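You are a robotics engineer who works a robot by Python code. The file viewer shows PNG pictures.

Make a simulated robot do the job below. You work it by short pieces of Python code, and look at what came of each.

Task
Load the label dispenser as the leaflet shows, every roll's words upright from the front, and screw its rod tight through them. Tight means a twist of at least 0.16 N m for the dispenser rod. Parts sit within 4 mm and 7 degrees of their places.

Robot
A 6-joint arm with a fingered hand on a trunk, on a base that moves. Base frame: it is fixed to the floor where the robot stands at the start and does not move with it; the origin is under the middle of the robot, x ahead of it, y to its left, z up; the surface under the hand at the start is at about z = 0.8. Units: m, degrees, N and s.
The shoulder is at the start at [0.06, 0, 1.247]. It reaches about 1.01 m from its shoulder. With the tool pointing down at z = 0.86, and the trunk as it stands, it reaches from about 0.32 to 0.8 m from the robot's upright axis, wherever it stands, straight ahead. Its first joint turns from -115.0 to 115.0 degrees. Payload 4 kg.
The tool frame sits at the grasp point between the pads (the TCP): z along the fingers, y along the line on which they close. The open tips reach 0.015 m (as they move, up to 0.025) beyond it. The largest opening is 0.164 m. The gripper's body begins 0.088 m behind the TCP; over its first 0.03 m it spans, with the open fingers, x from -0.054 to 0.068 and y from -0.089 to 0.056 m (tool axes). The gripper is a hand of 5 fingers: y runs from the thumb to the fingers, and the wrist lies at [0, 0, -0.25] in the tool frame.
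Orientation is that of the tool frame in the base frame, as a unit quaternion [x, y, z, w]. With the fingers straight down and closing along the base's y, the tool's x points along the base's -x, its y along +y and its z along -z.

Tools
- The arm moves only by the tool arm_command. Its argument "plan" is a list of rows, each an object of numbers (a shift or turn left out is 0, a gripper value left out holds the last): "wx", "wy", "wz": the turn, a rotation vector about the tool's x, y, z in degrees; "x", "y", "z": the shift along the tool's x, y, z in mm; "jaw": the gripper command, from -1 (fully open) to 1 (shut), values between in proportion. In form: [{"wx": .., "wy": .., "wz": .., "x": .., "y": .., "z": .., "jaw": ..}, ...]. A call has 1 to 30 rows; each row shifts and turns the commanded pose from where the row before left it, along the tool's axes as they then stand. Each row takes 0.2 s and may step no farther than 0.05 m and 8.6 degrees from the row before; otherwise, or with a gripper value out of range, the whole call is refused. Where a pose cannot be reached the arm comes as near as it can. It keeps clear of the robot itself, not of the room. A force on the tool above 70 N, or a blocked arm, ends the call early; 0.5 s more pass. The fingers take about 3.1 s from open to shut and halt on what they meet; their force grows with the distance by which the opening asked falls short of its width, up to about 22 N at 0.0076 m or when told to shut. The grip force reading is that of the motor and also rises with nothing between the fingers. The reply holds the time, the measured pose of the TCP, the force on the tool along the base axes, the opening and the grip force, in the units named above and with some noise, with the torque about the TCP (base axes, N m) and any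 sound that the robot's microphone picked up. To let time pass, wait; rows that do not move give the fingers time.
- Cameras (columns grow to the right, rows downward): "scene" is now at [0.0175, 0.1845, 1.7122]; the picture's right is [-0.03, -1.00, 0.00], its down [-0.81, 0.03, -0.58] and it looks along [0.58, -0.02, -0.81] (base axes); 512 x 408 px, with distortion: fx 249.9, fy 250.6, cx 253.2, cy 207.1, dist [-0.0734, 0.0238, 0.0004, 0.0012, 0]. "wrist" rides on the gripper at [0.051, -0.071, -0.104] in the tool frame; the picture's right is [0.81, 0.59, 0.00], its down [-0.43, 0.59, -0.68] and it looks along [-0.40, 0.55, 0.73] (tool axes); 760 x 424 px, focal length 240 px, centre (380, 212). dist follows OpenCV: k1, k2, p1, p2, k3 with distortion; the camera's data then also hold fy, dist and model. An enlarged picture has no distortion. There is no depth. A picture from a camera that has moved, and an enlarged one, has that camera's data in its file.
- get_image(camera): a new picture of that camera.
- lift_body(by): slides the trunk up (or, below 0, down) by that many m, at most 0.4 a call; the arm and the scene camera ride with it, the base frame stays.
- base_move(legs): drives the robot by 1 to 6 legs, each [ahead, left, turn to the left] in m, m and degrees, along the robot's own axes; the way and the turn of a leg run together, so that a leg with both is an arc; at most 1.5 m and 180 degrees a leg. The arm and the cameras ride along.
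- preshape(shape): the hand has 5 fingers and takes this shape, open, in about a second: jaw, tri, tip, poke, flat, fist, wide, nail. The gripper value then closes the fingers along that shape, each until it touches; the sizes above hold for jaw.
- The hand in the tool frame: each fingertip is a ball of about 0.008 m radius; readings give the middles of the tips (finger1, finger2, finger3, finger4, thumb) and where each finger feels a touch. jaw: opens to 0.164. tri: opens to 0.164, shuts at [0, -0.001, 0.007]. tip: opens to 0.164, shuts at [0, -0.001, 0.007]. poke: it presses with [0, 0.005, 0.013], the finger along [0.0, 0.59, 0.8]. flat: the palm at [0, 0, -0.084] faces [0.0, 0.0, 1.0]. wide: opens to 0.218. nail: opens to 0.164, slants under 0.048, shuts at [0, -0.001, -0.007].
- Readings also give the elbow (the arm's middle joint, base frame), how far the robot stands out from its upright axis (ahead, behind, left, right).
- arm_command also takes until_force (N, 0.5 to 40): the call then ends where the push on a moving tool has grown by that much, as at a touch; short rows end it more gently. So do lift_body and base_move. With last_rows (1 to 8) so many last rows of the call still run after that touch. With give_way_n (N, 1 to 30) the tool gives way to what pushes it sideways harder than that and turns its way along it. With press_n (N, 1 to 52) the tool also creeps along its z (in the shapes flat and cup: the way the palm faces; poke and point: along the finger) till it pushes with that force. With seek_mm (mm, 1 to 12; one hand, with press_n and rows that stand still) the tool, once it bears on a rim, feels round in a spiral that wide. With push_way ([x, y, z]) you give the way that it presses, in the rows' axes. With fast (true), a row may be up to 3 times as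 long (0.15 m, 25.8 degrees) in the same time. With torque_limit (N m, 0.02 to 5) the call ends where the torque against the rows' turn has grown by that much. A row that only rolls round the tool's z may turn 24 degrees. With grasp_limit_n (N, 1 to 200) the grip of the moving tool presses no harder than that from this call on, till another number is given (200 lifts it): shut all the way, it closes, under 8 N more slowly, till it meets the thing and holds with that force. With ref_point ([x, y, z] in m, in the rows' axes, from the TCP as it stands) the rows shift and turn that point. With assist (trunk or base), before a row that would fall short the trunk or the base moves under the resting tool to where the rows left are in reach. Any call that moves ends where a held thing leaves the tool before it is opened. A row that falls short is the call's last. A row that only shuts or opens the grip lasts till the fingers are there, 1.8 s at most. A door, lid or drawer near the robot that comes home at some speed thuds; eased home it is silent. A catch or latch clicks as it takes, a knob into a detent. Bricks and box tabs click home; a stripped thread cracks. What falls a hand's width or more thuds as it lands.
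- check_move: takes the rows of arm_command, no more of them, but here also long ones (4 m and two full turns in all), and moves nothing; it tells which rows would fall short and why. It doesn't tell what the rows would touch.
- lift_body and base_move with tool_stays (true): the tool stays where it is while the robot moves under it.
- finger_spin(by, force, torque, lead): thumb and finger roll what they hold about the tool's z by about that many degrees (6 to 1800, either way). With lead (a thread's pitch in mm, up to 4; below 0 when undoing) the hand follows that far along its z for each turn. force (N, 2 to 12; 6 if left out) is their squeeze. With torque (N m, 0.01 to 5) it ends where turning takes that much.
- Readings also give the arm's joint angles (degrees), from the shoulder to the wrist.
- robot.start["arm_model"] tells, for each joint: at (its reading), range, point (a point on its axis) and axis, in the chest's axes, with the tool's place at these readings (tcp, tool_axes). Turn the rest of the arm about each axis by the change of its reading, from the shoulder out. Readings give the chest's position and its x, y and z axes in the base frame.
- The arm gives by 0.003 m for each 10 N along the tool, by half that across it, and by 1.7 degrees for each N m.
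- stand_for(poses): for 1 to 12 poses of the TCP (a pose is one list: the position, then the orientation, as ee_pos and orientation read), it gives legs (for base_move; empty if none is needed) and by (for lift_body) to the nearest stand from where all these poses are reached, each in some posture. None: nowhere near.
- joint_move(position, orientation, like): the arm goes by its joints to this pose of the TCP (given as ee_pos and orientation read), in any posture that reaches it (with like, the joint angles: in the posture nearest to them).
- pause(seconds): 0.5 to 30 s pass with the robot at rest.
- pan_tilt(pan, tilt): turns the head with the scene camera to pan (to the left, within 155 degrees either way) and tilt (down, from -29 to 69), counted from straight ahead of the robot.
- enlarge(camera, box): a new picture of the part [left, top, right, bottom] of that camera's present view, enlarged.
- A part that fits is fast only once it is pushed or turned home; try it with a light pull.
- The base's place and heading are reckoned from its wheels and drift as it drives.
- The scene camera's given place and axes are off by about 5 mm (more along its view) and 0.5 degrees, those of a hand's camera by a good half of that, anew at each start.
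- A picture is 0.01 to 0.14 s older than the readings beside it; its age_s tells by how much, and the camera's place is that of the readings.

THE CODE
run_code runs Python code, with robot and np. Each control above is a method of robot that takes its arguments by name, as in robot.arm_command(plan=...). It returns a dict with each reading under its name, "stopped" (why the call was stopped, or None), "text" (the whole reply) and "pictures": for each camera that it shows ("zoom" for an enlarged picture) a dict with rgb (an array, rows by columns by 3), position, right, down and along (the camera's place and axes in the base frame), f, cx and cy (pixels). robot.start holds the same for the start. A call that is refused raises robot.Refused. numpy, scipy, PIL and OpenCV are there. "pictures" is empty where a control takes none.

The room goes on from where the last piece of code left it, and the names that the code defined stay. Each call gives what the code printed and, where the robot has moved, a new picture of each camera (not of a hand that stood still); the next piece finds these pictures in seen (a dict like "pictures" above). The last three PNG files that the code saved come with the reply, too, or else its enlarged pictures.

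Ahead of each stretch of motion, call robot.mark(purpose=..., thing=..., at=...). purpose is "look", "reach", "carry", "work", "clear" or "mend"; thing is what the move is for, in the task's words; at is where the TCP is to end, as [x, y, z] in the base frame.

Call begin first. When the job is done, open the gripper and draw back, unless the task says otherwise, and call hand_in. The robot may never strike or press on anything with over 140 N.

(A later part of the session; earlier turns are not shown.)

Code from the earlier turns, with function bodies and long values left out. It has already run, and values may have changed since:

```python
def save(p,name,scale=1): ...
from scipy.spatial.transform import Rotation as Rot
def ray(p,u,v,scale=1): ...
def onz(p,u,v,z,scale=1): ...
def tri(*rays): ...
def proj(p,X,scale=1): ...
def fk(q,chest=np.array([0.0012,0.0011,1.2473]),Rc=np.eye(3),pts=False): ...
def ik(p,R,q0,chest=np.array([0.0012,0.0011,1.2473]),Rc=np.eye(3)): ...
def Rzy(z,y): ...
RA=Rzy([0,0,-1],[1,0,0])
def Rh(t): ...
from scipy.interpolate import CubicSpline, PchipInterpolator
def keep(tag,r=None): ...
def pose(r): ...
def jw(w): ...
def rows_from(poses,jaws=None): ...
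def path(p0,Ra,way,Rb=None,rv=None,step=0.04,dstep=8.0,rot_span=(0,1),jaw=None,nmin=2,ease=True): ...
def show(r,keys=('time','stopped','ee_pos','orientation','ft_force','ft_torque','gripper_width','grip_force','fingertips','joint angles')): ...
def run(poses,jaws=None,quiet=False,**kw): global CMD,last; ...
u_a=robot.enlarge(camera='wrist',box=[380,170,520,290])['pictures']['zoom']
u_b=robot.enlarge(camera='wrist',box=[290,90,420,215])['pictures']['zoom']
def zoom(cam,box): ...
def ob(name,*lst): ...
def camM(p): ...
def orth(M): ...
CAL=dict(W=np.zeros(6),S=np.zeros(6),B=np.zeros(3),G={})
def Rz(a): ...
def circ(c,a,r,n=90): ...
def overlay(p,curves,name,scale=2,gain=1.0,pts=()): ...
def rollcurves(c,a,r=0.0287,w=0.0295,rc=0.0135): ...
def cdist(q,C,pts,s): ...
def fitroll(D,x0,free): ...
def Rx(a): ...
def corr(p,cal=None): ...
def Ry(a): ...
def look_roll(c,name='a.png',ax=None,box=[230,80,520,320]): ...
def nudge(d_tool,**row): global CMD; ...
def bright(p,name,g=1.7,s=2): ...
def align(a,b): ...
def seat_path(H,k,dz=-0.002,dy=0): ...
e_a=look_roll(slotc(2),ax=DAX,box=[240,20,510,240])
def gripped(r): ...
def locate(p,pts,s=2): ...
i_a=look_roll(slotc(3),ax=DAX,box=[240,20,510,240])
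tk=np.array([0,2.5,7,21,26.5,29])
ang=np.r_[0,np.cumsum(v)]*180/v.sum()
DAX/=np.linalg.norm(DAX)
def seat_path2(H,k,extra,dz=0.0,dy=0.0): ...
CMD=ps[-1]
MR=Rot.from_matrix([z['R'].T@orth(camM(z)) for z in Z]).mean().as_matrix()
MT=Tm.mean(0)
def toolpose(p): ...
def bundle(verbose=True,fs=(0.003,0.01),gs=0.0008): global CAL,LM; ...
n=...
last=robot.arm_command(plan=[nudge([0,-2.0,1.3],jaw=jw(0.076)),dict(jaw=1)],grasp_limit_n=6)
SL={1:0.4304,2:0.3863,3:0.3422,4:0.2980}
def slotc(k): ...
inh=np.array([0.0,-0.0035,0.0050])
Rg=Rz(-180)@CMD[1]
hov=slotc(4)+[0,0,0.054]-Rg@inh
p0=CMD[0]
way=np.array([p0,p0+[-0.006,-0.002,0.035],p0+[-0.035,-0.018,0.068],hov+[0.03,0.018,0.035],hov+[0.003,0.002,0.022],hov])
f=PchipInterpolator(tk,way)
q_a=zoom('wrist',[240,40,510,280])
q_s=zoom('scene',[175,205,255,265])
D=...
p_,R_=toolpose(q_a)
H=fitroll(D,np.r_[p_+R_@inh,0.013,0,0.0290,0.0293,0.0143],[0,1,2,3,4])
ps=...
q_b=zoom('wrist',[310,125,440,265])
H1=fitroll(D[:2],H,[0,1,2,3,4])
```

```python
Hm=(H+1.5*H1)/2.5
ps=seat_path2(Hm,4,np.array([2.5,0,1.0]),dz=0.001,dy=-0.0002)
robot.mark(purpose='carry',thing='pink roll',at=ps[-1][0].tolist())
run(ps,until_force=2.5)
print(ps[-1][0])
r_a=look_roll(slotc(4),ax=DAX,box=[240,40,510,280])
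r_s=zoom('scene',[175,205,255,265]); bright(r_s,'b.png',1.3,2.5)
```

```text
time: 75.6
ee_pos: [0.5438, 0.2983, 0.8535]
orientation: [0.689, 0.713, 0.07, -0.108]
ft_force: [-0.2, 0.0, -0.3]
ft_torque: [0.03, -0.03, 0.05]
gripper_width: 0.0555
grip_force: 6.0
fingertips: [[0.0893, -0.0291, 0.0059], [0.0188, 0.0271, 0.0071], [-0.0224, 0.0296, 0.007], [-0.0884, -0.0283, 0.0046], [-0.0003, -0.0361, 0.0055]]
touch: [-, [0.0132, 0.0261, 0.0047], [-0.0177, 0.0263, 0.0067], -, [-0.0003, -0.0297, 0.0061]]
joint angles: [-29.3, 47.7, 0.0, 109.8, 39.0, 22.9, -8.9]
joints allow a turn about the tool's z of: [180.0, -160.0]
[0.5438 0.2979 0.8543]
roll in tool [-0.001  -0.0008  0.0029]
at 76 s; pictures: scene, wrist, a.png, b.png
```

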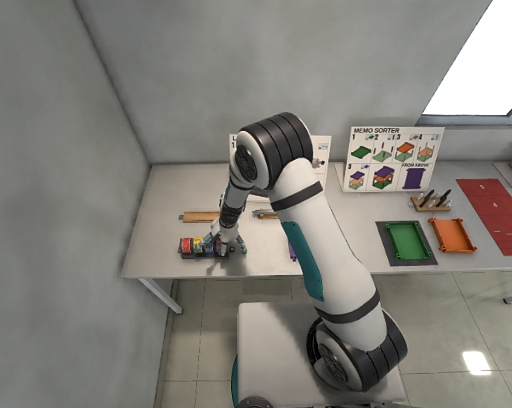

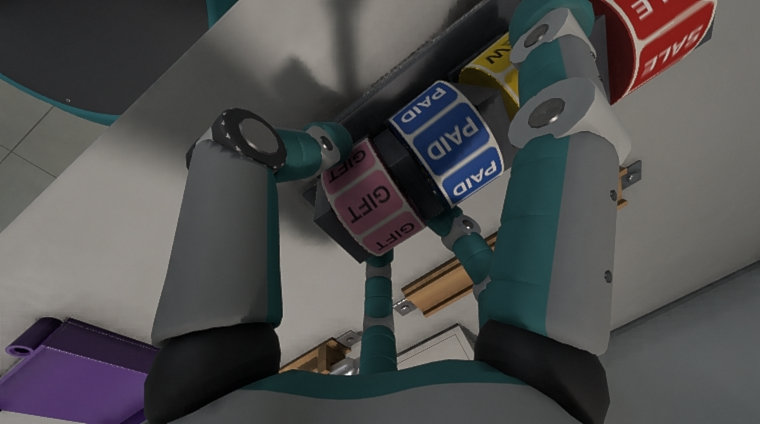

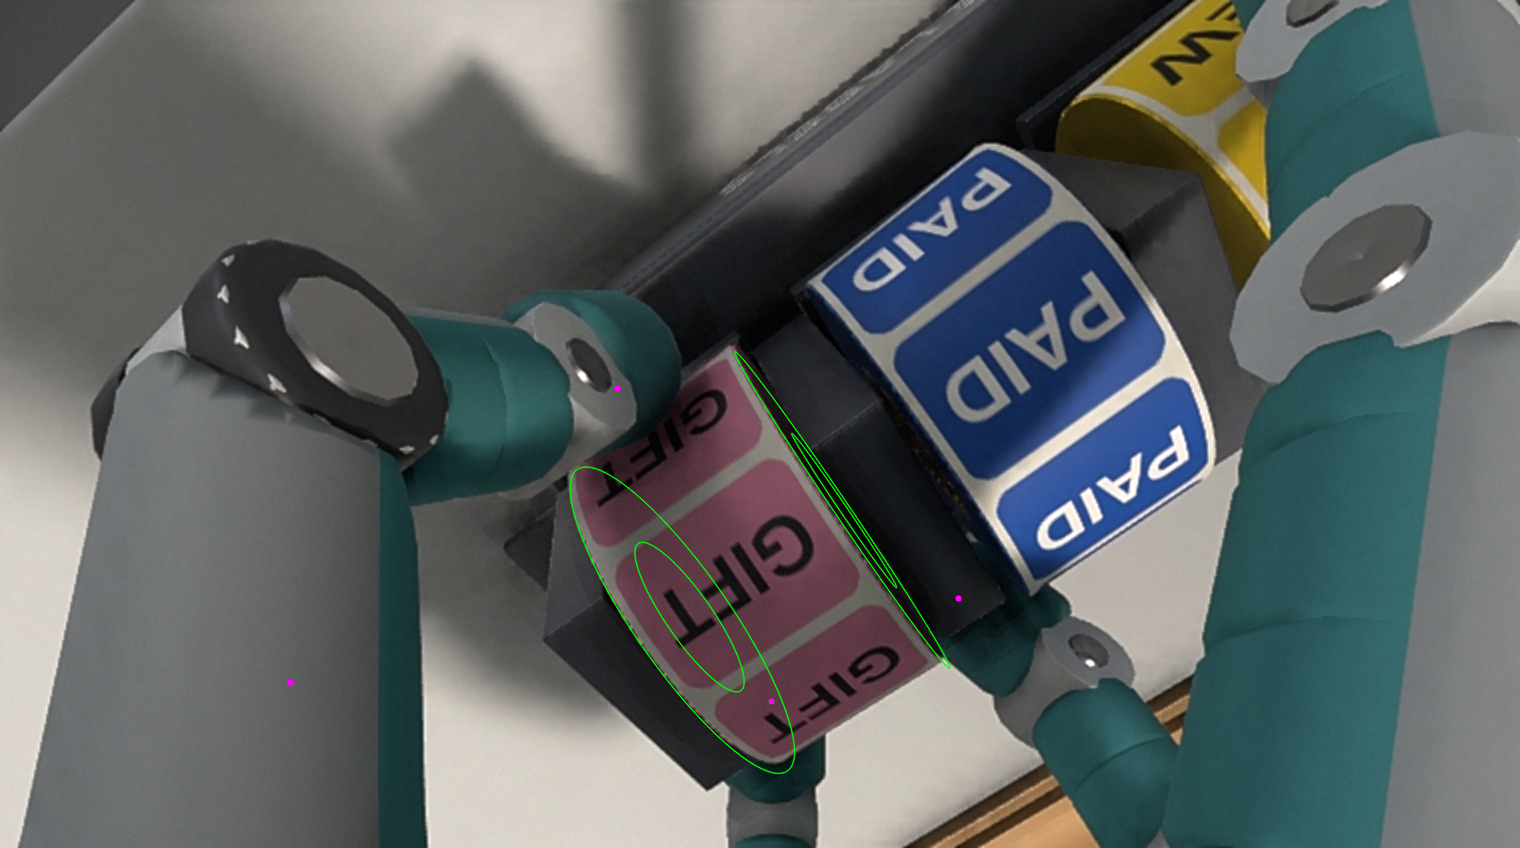

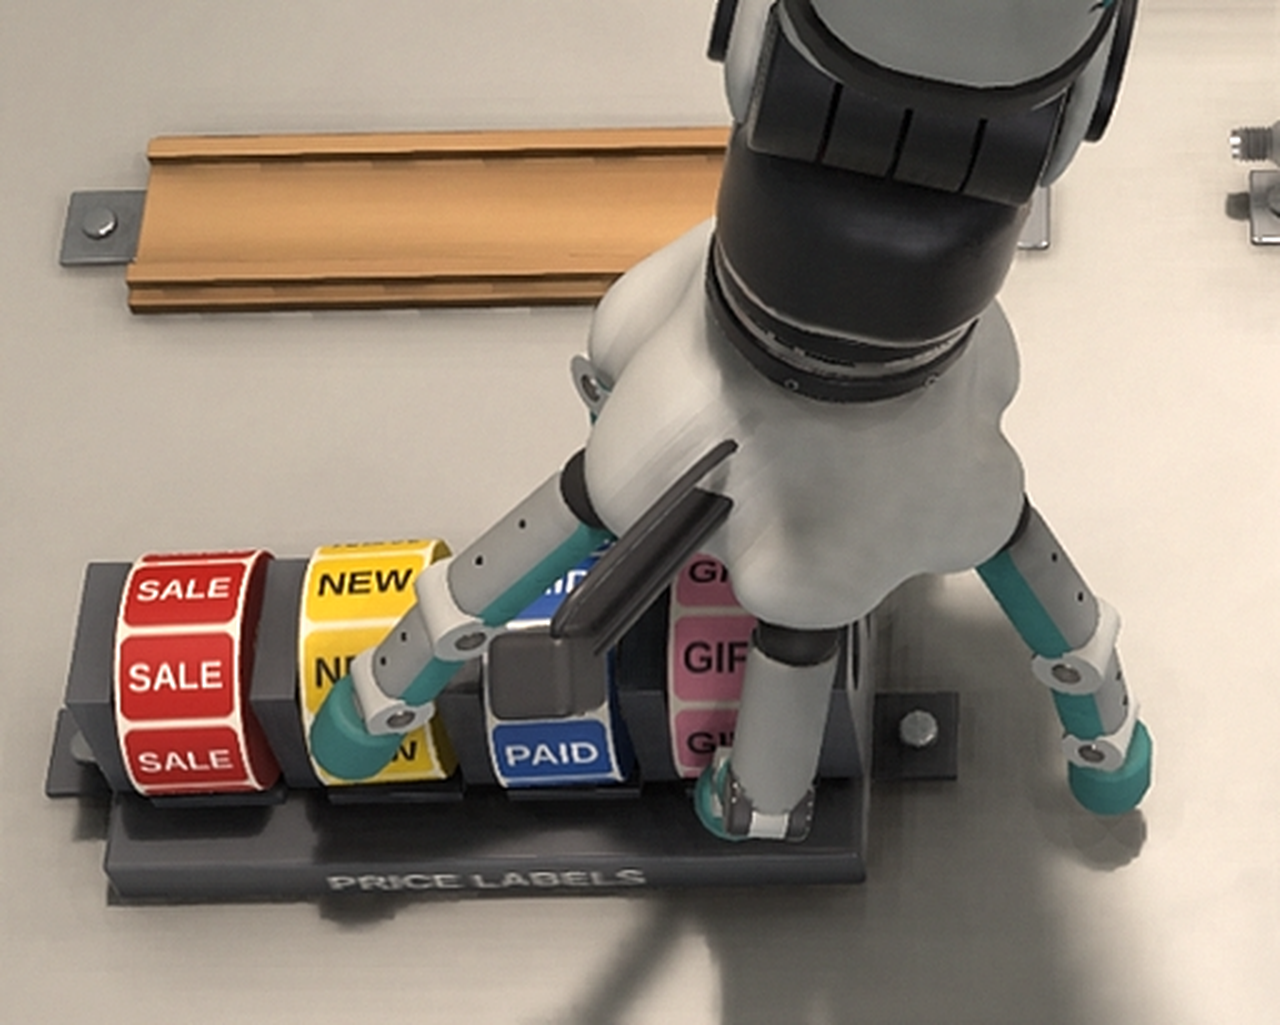

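```python
r_b=zoom('wrist',[170,90,530,330])
robot.mark(purpose='clear',thing='pink roll',at=(CMD[0]+[0,0,0.055]).tolist())
ps=path(*CMD,[CMD[0]+[0,0,0.055]],CMD[1],step=0.018)
last=robot.arm_command(plan=[dict(jaw=jw(0.086))]+rows_from(ps));CMD=ps[-1];show(last)
s_a=look_roll(slotc(4),ax=DAX,box=[240,20,510,240]); s_a['g']='W21'
bright(r_b,'b.png',1.6)
save(t_c,'c.png',2.5)
```

```text
time: 78.3
ee_pos: [0.5442, 0.2967, 0.9085]
orientation: [0.689, 0.713, 0.07, -0.108]
ft_force: [-1.2, 0.3, 0.9]
ft_torque: [0.02, -0.01, 0.03]
gripper_width: 0.086
grip_force: 0.0
fingertips: [[0.112, -0.0376, -0.0103], [0.0296, 0.0423, 0.0062], [-0.0303, 0.0406, 0.0064], [-0.1117, -0.0363, -0.0107], [0.0002, -0.0507, 0.0071]]
joint angles: [-29.3, 39.9, 0.0, 112.5, 32.6, 27.0, -1.9]
joints allow a turn about the tool's z of: [170.0, -170.0]
roll in tool [-0.0132  0.0015  0.0565]
at 78 s; pictures: scene, wrist, a.png, b.png, c.png
```

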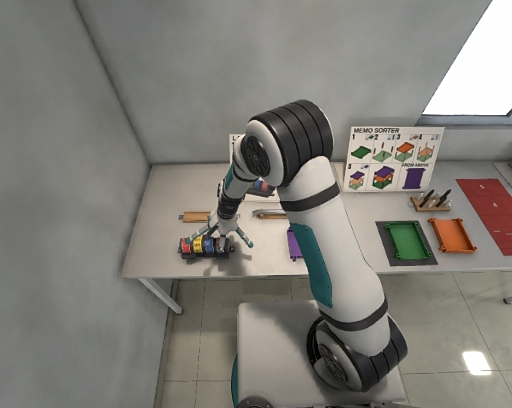

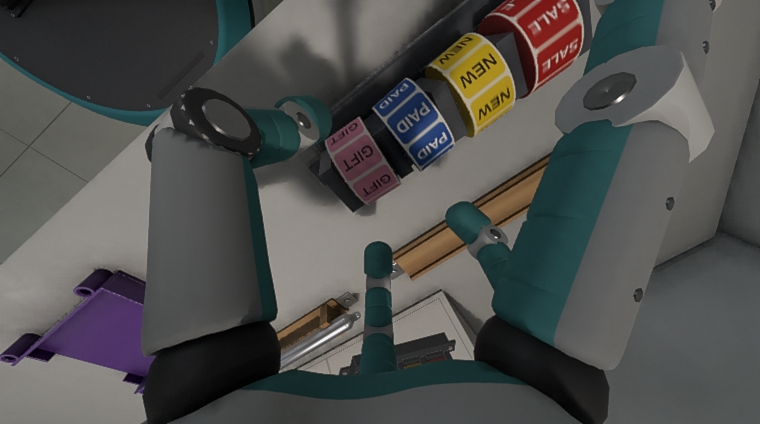

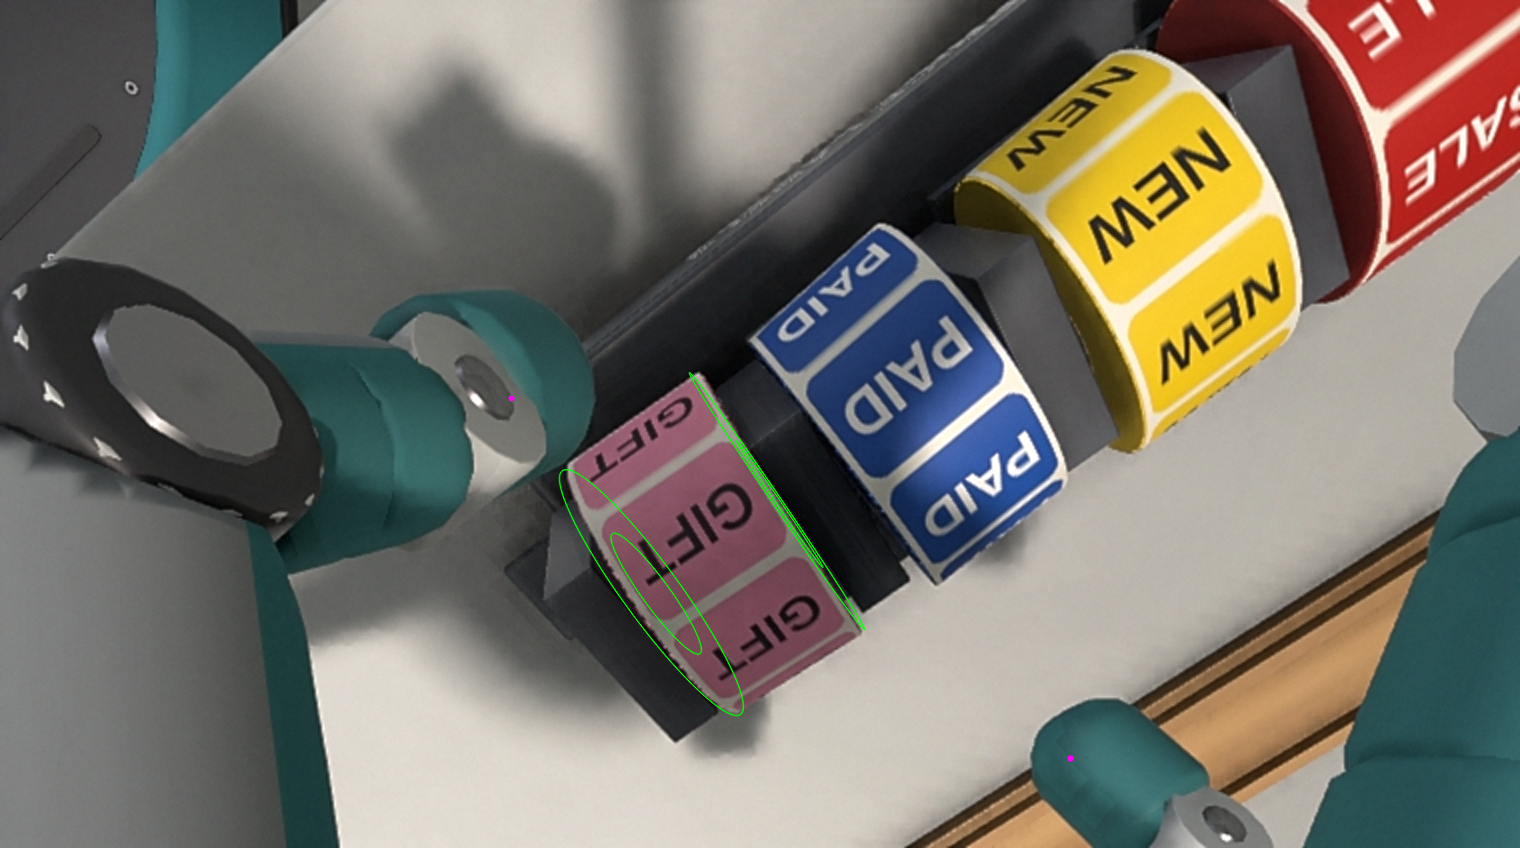

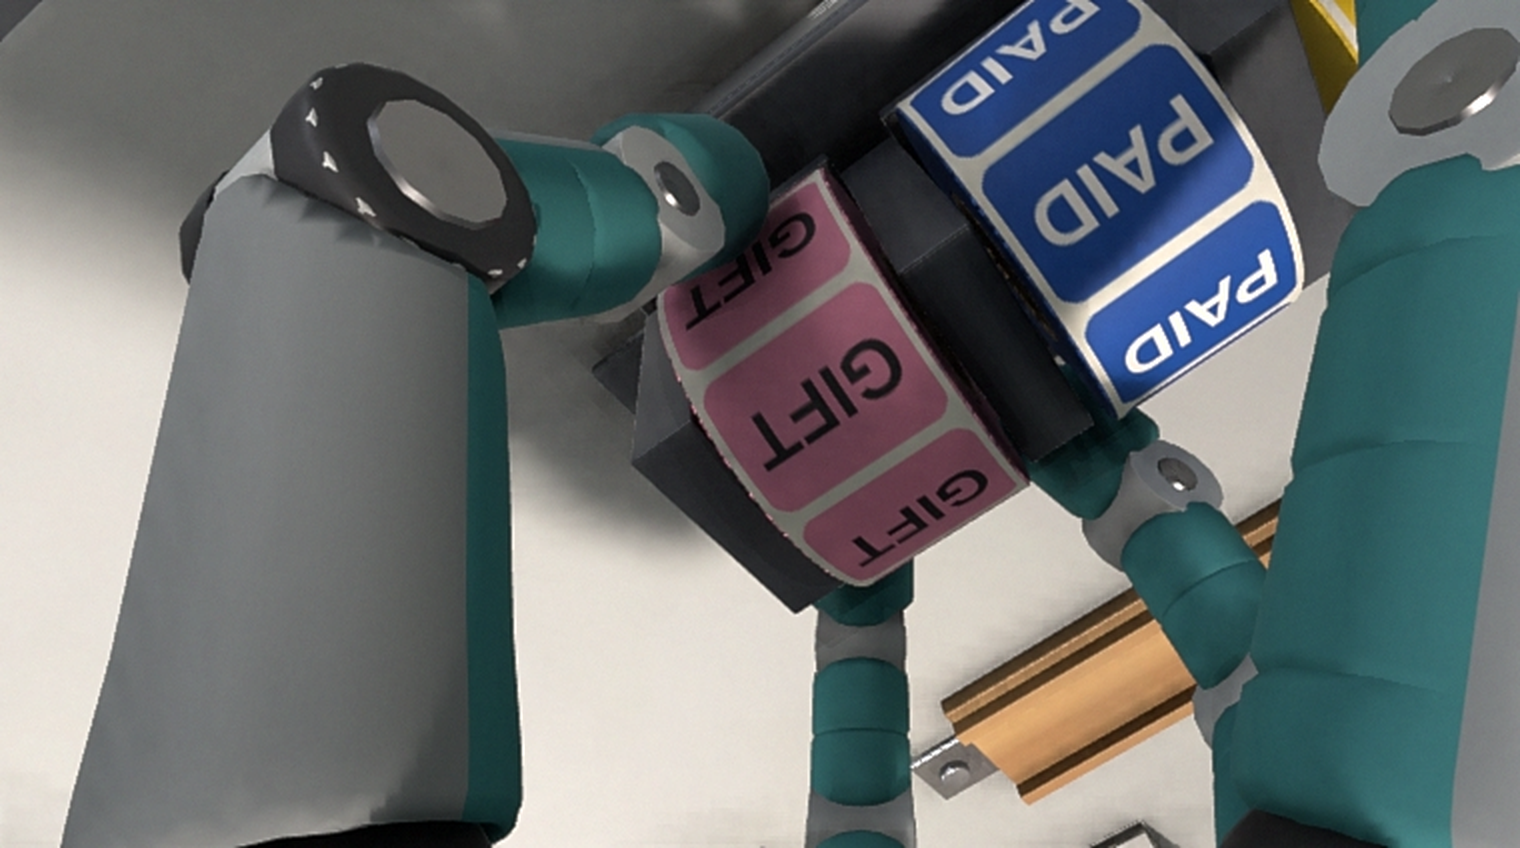

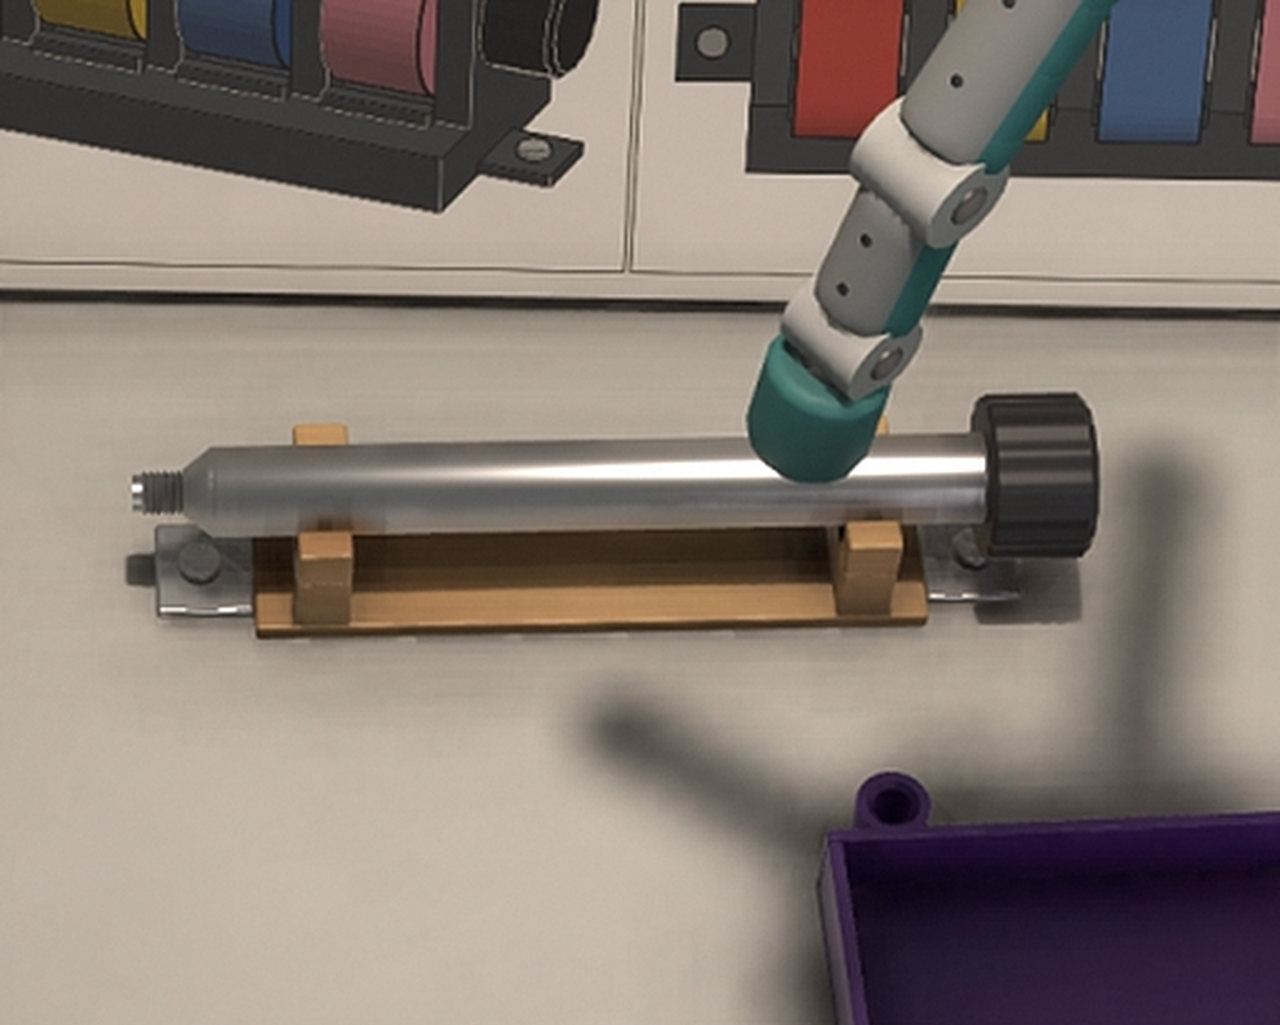

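```python
c=CAL['W'];Mt=MR@Rot.from_rotvec(c[3:]).as_matrix();Ot=MT+MR@c[:3]
WT=dict(position=Ot,right=Mt[:,0],down=Mt[:,1],along=Mt[:,2],f=239.5,cx=380,cy=212)
def knuckle(u,v,az,off):
    e=np.array([np.cos(np.radians(az)),np.sin(np.radians(az)),0]);nn=np.array([-e[1],e[0],0]);nn*=np.sign(nn@Ot)
    o,d=ray(WT,u,v);t=(off-o@nn)/(d@nn);P=o+t*d;return round(P@e,4),round(P[2],4)
for lab,pts in dict(open094=[(217,117,-90,.012),(293,110,-90,.009),(499,236,54,.009)],hold=[(258,133,-90,.012),(326,144,-90,.009),(469,224,54,.009)],nearshut=[(305,173,-90,.012),(359,175,-90,.009),(478,268,54,.010),(433,215,54,.009)]).items():
    print(lab,[knuckle(*p) for p in pts])
q=corr(t_c)
z=0.8325
for lab,pts in dict(tip=[(131,493)],thread=[(182,471),(182,514)],shoulder=[(215,447),(215,537)],kn=[(980,433),(980,523)],knobL=[(981,475)],knobR=[(1094,475)],knobD=[(1040,393),(1040,557)]).items():
    P=np.array([onz(q,u,v,z,2.5) for u,v in pts]);d=ray(q,*pts[0],2.5)[1]
    print(lab,P.mean(0),np.linalg.norm(np.cross(P[-1]-P[0],d)).round(4))
print('rests',[onz(q,u,v,0.834,2.5) for u,v in [(294,430),(347,430),(300,545),(352,545),(848,535),(901,535)]])
# holes on wall faces
def ony(p,u,v,y,s):
    o,d=ray(corr(p),u,v,s);return o+d*(y-o[1])/d[1]
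def fitc(P):
    P=np.array(P)[:,[0,2]];A=np.c_[2*P,np.ones(len(P))];s=np.linalg.lstsq(A,(P**2).sum(1),rcond=None)[0];return s[:2],np.sqrt(s[2]+s[0]**2+s[1]**2)
print('h5 outer',fitc([ony(u_a,u,v,0.2706,2) for u,v in [(1040,243),(1055,214),(1095,200),(1125,212),(1120,240),(1090,260),(1058,264)]]))
print('h5 inner',fitc([ony(e_a,u,v,0.2812,2) for u,v in [(374,705),(388,679),(420,678),(448,705),(456,735),(440,758),(410,755),(383,732)]]))
print('h5 inner',fitc([ony(i_a,u,v,0.2812,2) for u,v in [(434,660),(445,640),(480,652),(508,695),(506,727),(475,725),(447,695)]]))
print('h1',fitc([ony(i_a,u,v,0.4470,2) for u,v in [(1274,110),(1285,97),(1305,115),(1317,155),(1307,174),(1285,155)]]))
print('core',fitc([ony(u_a,u,v,0.2615,2) for u,v in [(478,432),(490,400),(525,387),(553,403),(548,435),(520,454),(490,454)]]))
print('purple',[onz(q,u,v,0.82,2.5) for u,v in [(828,833),(893,805)]], tri(ray(q,893,805,2.5),ray(corr(u_b),450,47,1)),tri(ray(q,828,833,2.5),ray(corr(u_b),483,66,1)))
```

```text
open094 [(np.float64(0.0738), np.float64(-0.051)), (np.float64(0.0627), np.float64(-0.0164)), (np.float64(0.066), np.float64(-0.0143))]
hold [(np.float64(0.0664), np.float64(-0.0453)), (np.float64(0.0467), np.float64(-0.016)), (np.float64(0.0485), np.float64(-0.0104))]
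nearshut [(np.float64(0.0515), np.float64(-0.0445)), (np.float64(0.027), np.float64(-0.0133)), (np.float64(0.0429), np.float64(-0.0403)), (np.float64(0.0269), np.float64(-0.0104))]
tip [0.7016 0.1727 0.8325] 0.0
thread [0.7013 0.1614 0.8325] 0.0095
shoulder [0.7012 0.1541 0.8325] 0.0198
kn [ 0.6982 -0.0153  0.8325] 0.0198
knobL [ 0.6989 -0.0157  0.8325] 0.0
knobR [ 0.6979 -0.0407  0.8325] 0.0
knobD [ 0.6986 -0.0287  0.8325] 0.0359
rests [array([0.716 , 0.1359, 0.834 ]), array([0.7156, 0.1241, 0.834 ]), array([0.6854, 0.1362, 0.834 ]), array([0.6849, 0.1249, 0.834 ]), array([0.6832, 0.016 , 0.834 ]), array([0.6827, 0.0044, 0.834 ])]
h5 outer (array([0.5426, 0.8525]), np.float64(0.010449930620610955))
h5 inner (array([0.5426, 0.8533]), np.float64(0.010517695169284547))
h5 inner (array([0.5429, 0.8533]), np.float64(0.010390430129960293))
h1 (array([0.5456, 0.8529]), np.float64(0.005784749638868271))
core (array([0.702 , 0.8364]), np.float64(0.013273751242422006))
purple [array([0.6165, 0.0267, 0.82  ]), array([0.6228, 0.012 , 0.82  ])] (array([0.6206, 0.0131, 0.8245]), array([0.444, 0.444])) (array([0.6139, 0.0277, 0.8248]), array([0.2446, 0.2446]))
at 78 s; pictures: none, as the robot has not moved
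```

```python
def rodpt(y): return np.array([0.6982+0.0177*(y+0.0153),y,0.8325])
RgS=Rz(-1.0+4.0)@Rx(6)@RA
inhS=np.array([0,0.003,0.0060])
tgt=rodpt(0.052)-RgS@inhS
robot.mark(purpose='reach',thing='dispenser rod',at=tgt.tolist())
ps=path(*CMD,[CMD[0]+[0.02,-0.035,0.015],tgt+[-0.025,0.04,0.078],tgt+[0,0,0.045]],RgS,step=0.04)
run(ps,[None]+[jw(0.05)]*(len(ps)-1))
def rodcurves(tip,a):
    a=np.array(a,float)/np.linalg.norm(a)
    prof=[(0,0.0038),(0.0113,0.00475),(0.0186,0.0099),(0.1884,0.0099),(0.1884,0.018),(0.2134,0.018)]
    return [circ(np.array(tip)-a*s,a,r) for s,r in prof]
def rodsil(p,tip,a,r=0.0099):
    a=np.array(a,float)/np.linalg.norm(a);o=corr(p)['position'];v=o-tip;v-=a*(v@a);D=np.linalg.norm(v);v/=D;w=np.cross(a,v)
    return [np.array([tip-a*s+r*(v*r/D+sg*w*np.sqrt(1-(r/D)**2)) for s in np.linspace(0.0186,0.1884,12)]) for sg in (1,-1)]
TIP=rodpt(0.1722);RAX=np.array([0.0177,1,0])
A1=zoom('wrist',[250,0,560,240]);A1['g']='W22'
overlay(A1,rodcurves(TIP,RAX)+rodsil(A1,TIP,RAX),'a.png',gain=1.3,pts=[LM['rbL'],LM['rtLn']])
A1s=zoom('scene',[172,205,252,265]);A1s['g']='S22'; bright(A1s,'b.png',1.3,2.5)
```

```text
time: 80.7
ee_pos: [0.6968, 0.0516, 0.8815]
orientation: [0.688, 0.724, 0.04, -0.039]
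ft_force: [-0.2, 0.2, -1.5]
ft_torque: [0.01, -0.02, 0.0]
gripper_width: 0.05
grip_force: 0.1
fingertips: [[0.1134, -0.0373, -0.0114], [0.019, 0.0272, 0.0068], [-0.0203, 0.0267, 0.0064], [-0.113, -0.0362, -0.0115], [-0.0004, -0.033, 0.0061]]
joint angles: [-2.3, 50.0, 0.0, 95.7, 11.4, 34.6, -10.2]
joints allow a turn about the tool's z of: [180.0, -160.0]
at 81 s; pictures: scene, wrist, a.png, b.png
```

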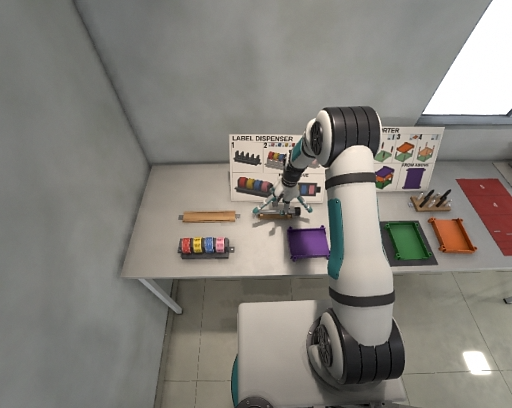

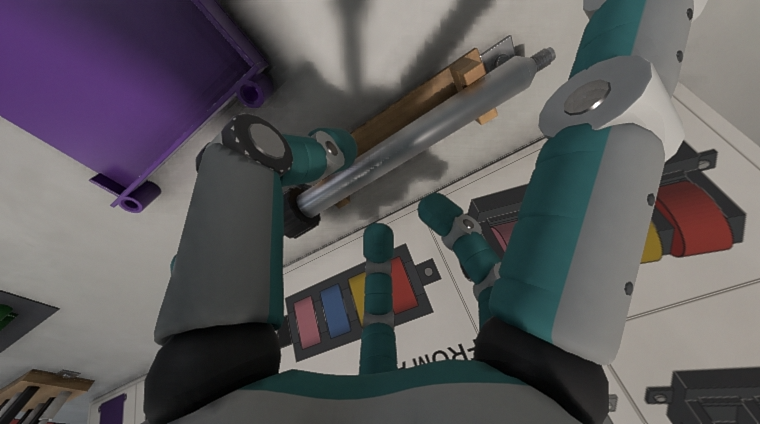

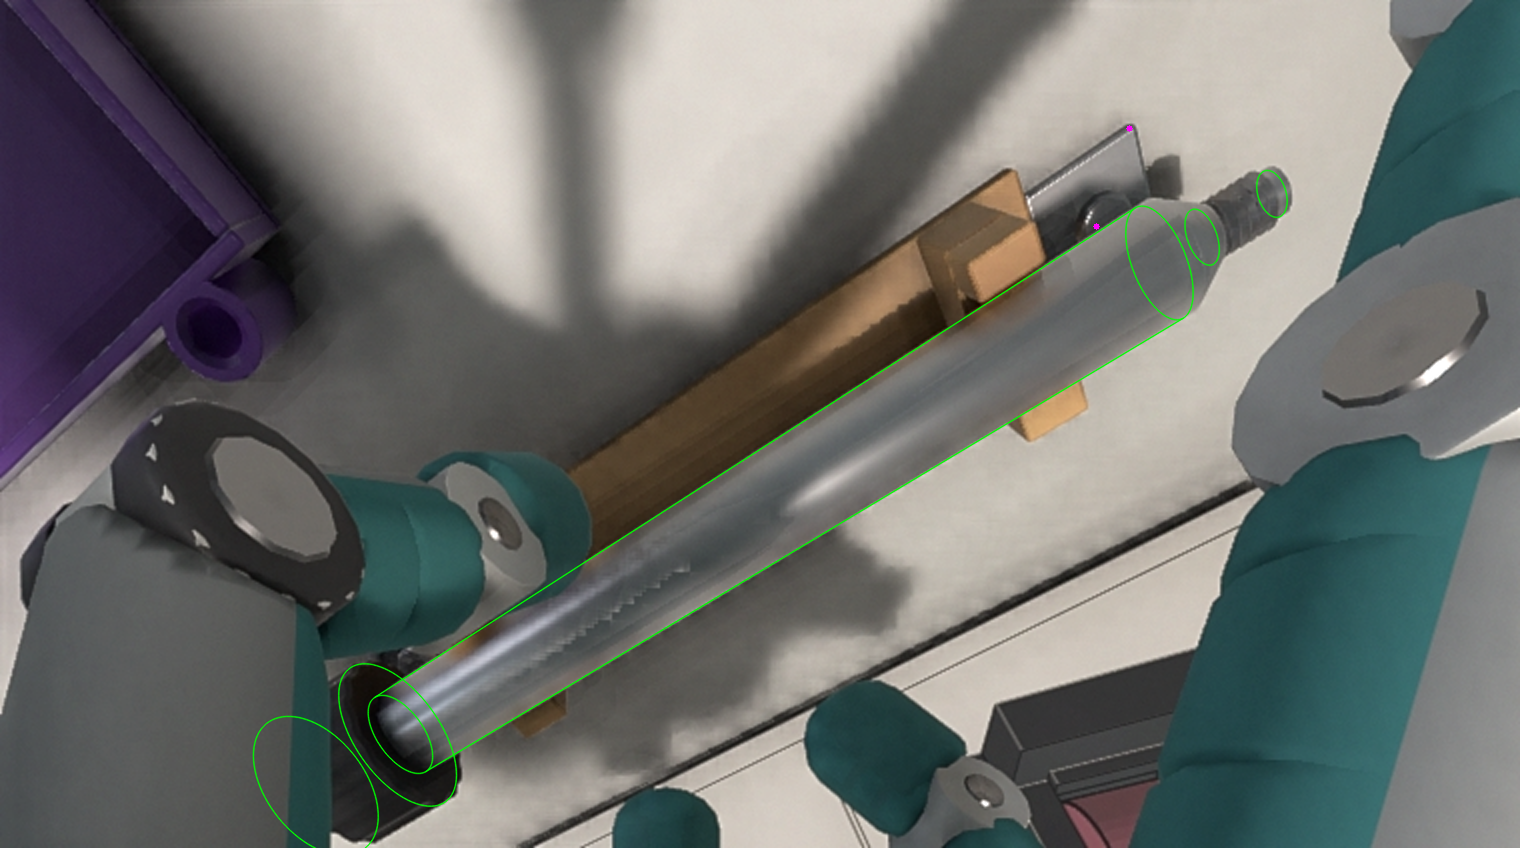

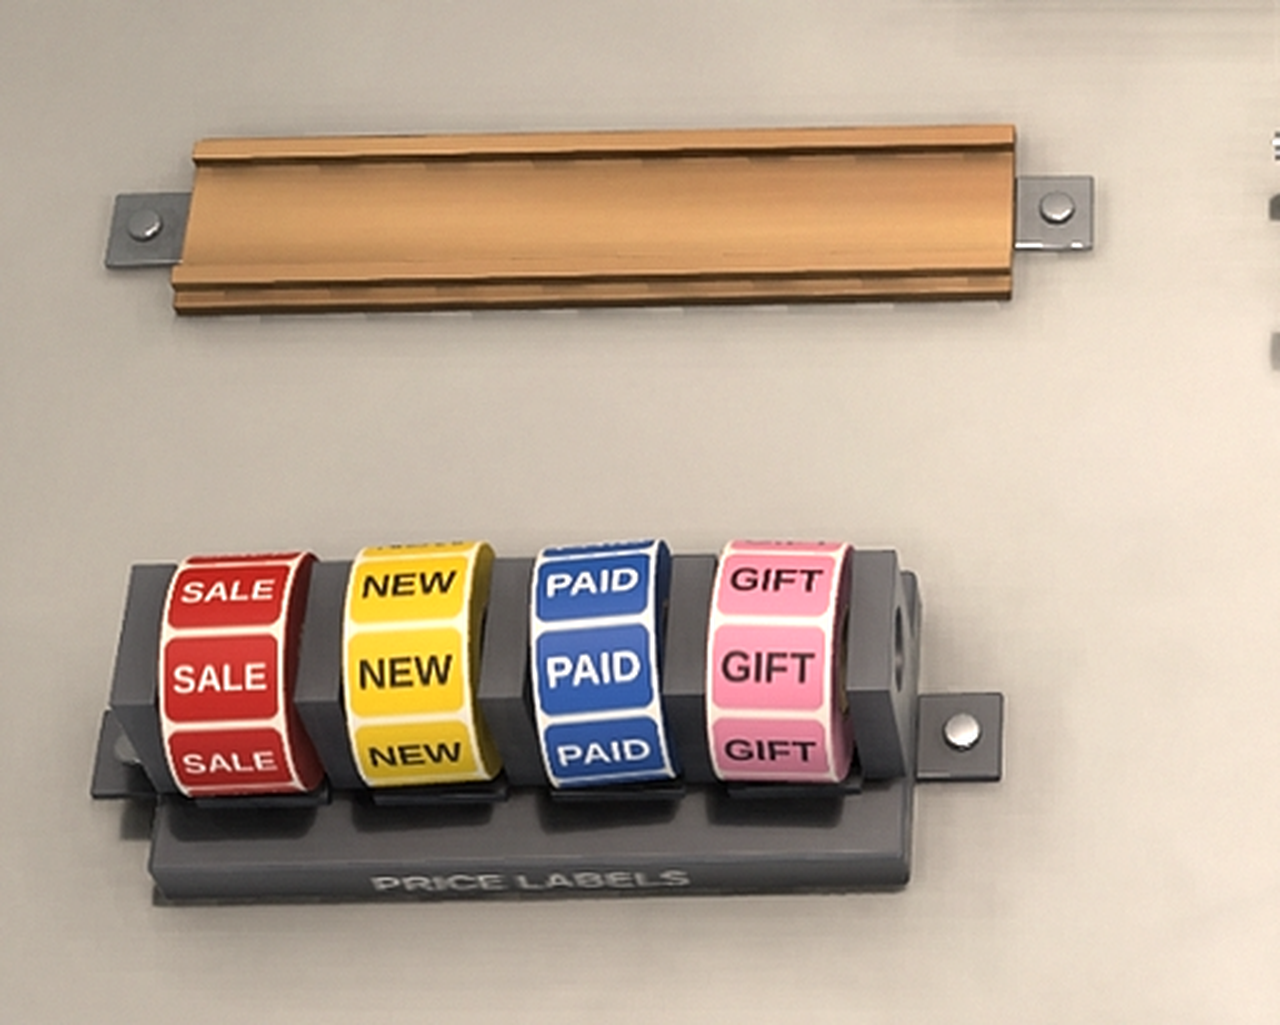

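```python
pt,Rt=toolpose(A1);est=(pt*2+np.array(last['ee_pos']))/3;print(pt,last['ee_pos'],CMD[0])
robot.mark(purpose='reach',thing='dispenser rod',at=tgt.tolist())
ps=path(*CMD,[CMD[0]+(tgt-est)],RgS,step=0.014)
run(ps,[None]*(len(ps)-1)+[jw(0.044)])
A2=zoom('wrist',[250,20,600,290]);A2['g']='W23'
pt,Rt=toolpose(A2);print(pt,Rt.T@(rodpt(0.052)-pt))
overlay(A2,rodcurves(TIP,RAX)+rodsil(A2,TIP,RAX),'a.png',gain=1.3,pts=[LM['rbL'],LM['rtLn']]+[pt+Rt@np.array(t) for t in last['fingertips']]);
```

```text
[0.6977 0.0507 0.8812] [0.6968, 0.0516, 0.8815] [0.6964 0.0512 0.8835]
time: 82.1
ee_pos: [0.6967, 0.0521, 0.8401]
orientation: [0.688, 0.724, 0.041, -0.039]
ft_force: [-0.3, 0.1, 0.2]
ft_torque: [-0.02, -0.01, -0.01]
gripper_width: 0.0458
grip_force: 0.0
fingertips: [[0.1117, -0.0367, -0.0109], [0.0177, 0.0241, 0.0056], [-0.0162, 0.0241, 0.0063], [-0.1108, -0.0362, -0.0086], [-0.0005, -0.0298, 0.0057]]
joint angles: [-2.4, 55.3, 0.0, 93.5, 12.3, 31.4, -11.2]
joints allow a turn about the tool's z of: [180.0, -160.0]
[0.6964 0.0523 0.8401] [-0.0013  0.0029  0.0075]
at 82 s; pictures: scene, wrist, a.png
```

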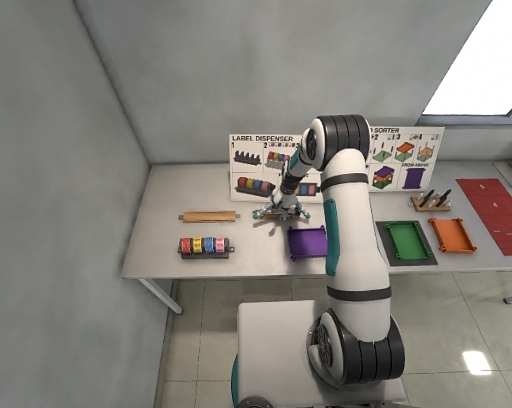

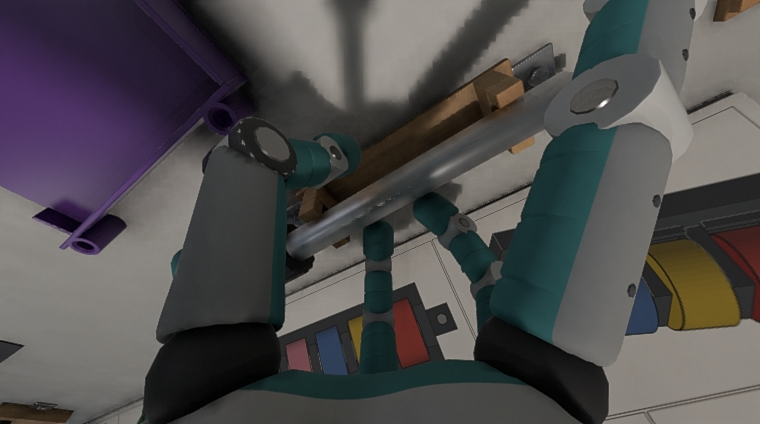

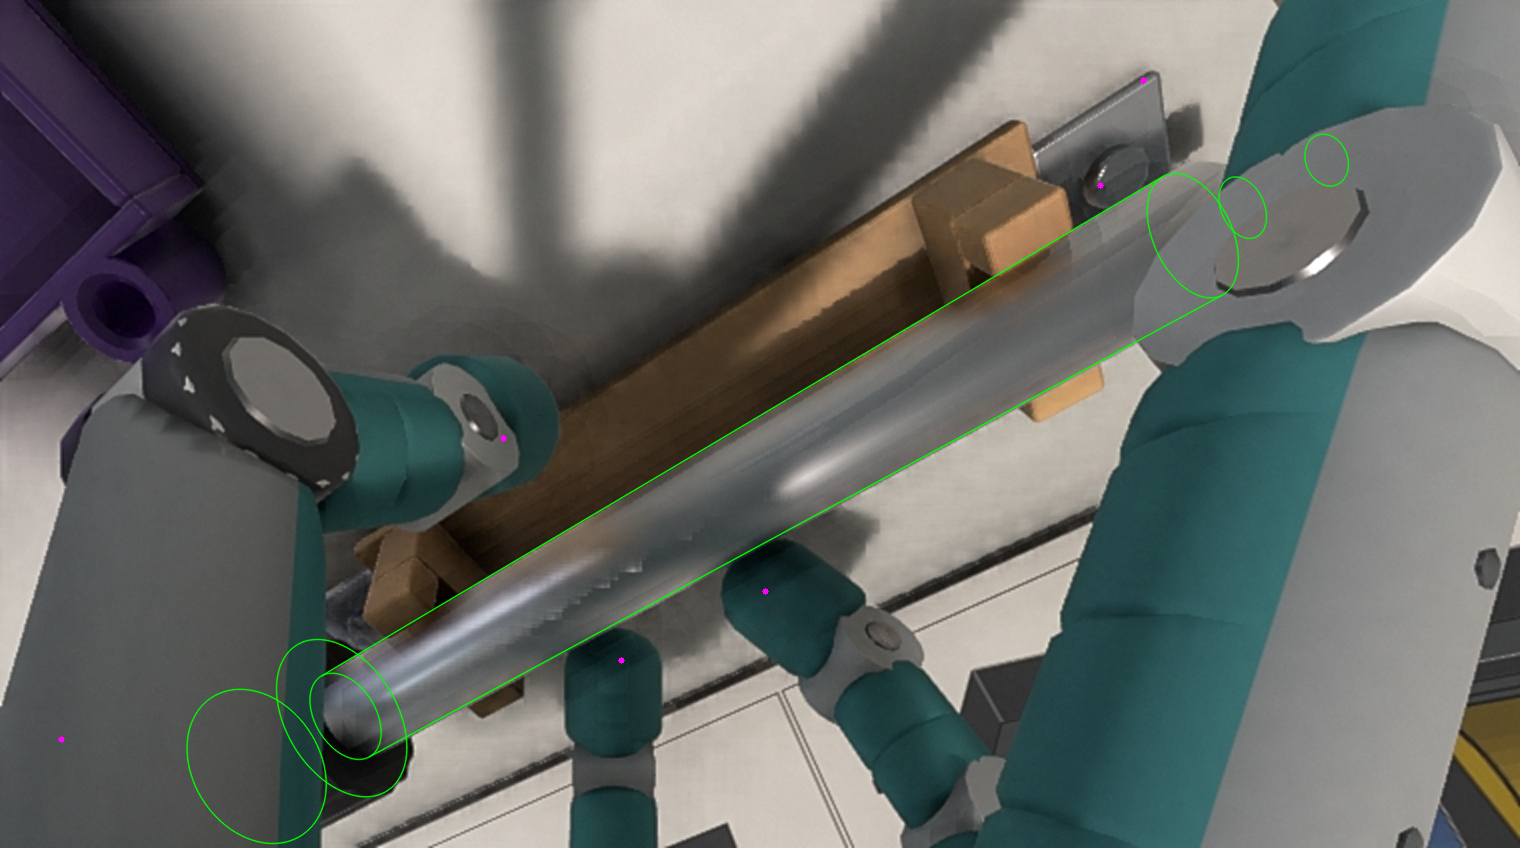

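```python
robot.mark(purpose='reach',thing='dispenser rod',at=tgt.tolist())
last=robot.arm_command(plan=[nudge([0,0.5,1.6],jaw=jw(0.034)),dict(jaw=1)],grasp_limit_n=12); show(last)
A3=zoom('wrist',[250,20,600,290]);A3['g']='W24'
pt,Rt=toolpose(A3);print(pt,Rt.T@(rodpt(0.052)-pt))
overlay(A3,rodcurves(TIP,RAX)+rodsil(A3,TIP,RAX),'a.png',gain=1.3,pts=[LM['rbL'],LM['rtLn']]+[pt+Rt@np.array(t) for t in last['fingertips']]);
```

```text
time: 84.2
ee_pos: [0.6976, 0.0523, 0.8372]
orientation: [0.688, 0.724, 0.041, -0.039]
ft_force: [0.3, -0.1, 0.0]
ft_torque: [0.0, 0.01, -0.01]
gripper_width: 0.0228
grip_force: 11.9
fingertips: [[0.105, -0.0337, -0.0042], [0.0117, 0.0182, 0.0046], [-0.0112, 0.0159, 0.0061], [-0.1025, -0.0331, -0.003], [-0.0001, -0.0138, 0.0052]]
touch: [-, [0.012, 0.0126, 0.0063], [-0.0095, 0.0115, 0.0049], -, [0.0001, -0.0076, 0.0051]]
joint angles: [-2.4, 55.7, 0.0, 93.3, 12.4, 31.3, -11.2]
joints allow a turn about the tool's z of: [180.0, -160.0]
[0.6964 0.051  0.8364] [0.0004 0.003  0.004 ]
at 84 s; pictures: scene, wrist, a.png
```

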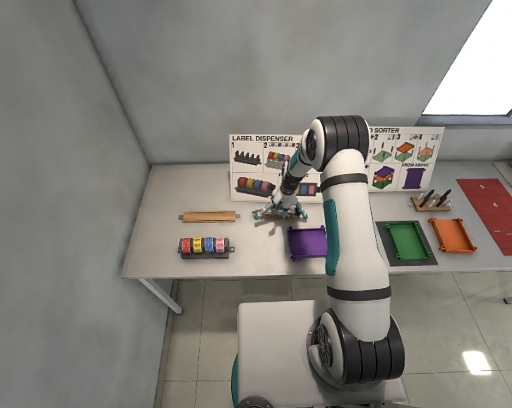

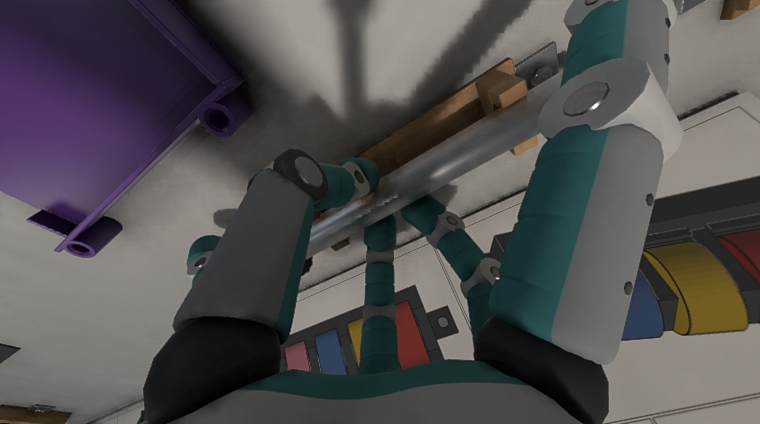

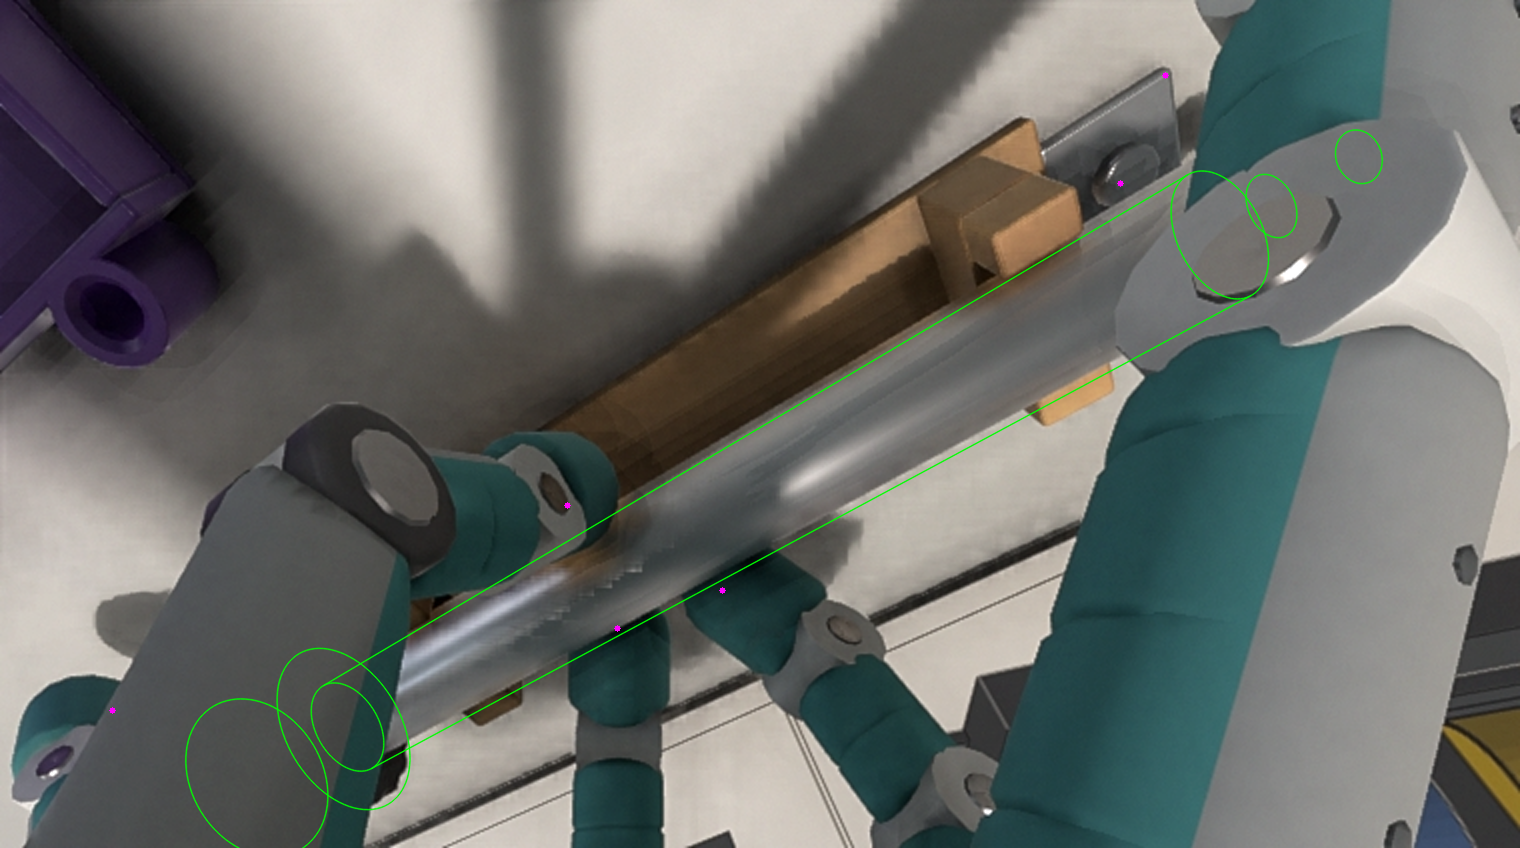

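```python
robot.mark(purpose='carry',thing='dispenser rod',at=[0.539,0.14,0.858])
ps=path(*CMD,[CMD[0]+[0,0,0.018]],CMD[1],step=0.006)
run(ps,grasp_limit_n=14)
A4=zoom('wrist',[250,20,600,290]);A4['g']='W25'
pt,Rt=toolpose(A4);print(pt)
dT=pt-np.array([0.6970,0.0518,0.8375])
overlay(A4,rodcurves(TIP+dT,RAX)+rodsil(A4,TIP+dT,RAX),'a.png',gain=1.3,pts=[LM['rbL'],LM['rtLn']]+[pt+Rt@np.array(t) for t in last['fingertips']]);
A4s=zoom('scene',[240,185,320,240]);A4s['g']='S25'
overlay(A4s,rodcurves(TIP+dT,RAX)+rodsil(A4s,TIP+dT,RAX),'b.png',scale=2.5,gain=1.2);
```

```text
time: 85.7
ee_pos: [0.6966, 0.0516, 0.8556]
orientation: [0.688, 0.724, 0.041, -0.039]
ft_force: [0.3, -0.4, -1.3]
ft_torque: [-0.03, 0.03, -0.02]
gripper_width: 0.0225
grip_force: 14.0
fingertips: [[0.0893, -0.0285, 0.005], [0.0111, 0.0173, 0.0051], [-0.01, 0.0157, 0.0064], [-0.0892, -0.0292, 0.0054], [-0.0001, -0.0138, 0.0052]]
touch: [-, [0.0121, 0.0124, 0.0048], [-0.0091, 0.0113, 0.0051], -, [0.0, -0.009, 0.0061]]
joint angles: [-2.4, 53.2, 0.0, 94.6, 12.0, 32.5, -10.8]
joints allow a turn about the tool's z of: [180.0, -160.0]
[0.6971 0.0526 0.856 ]
at 86 s; pictures: scene, wrist, a.png, b.png
```

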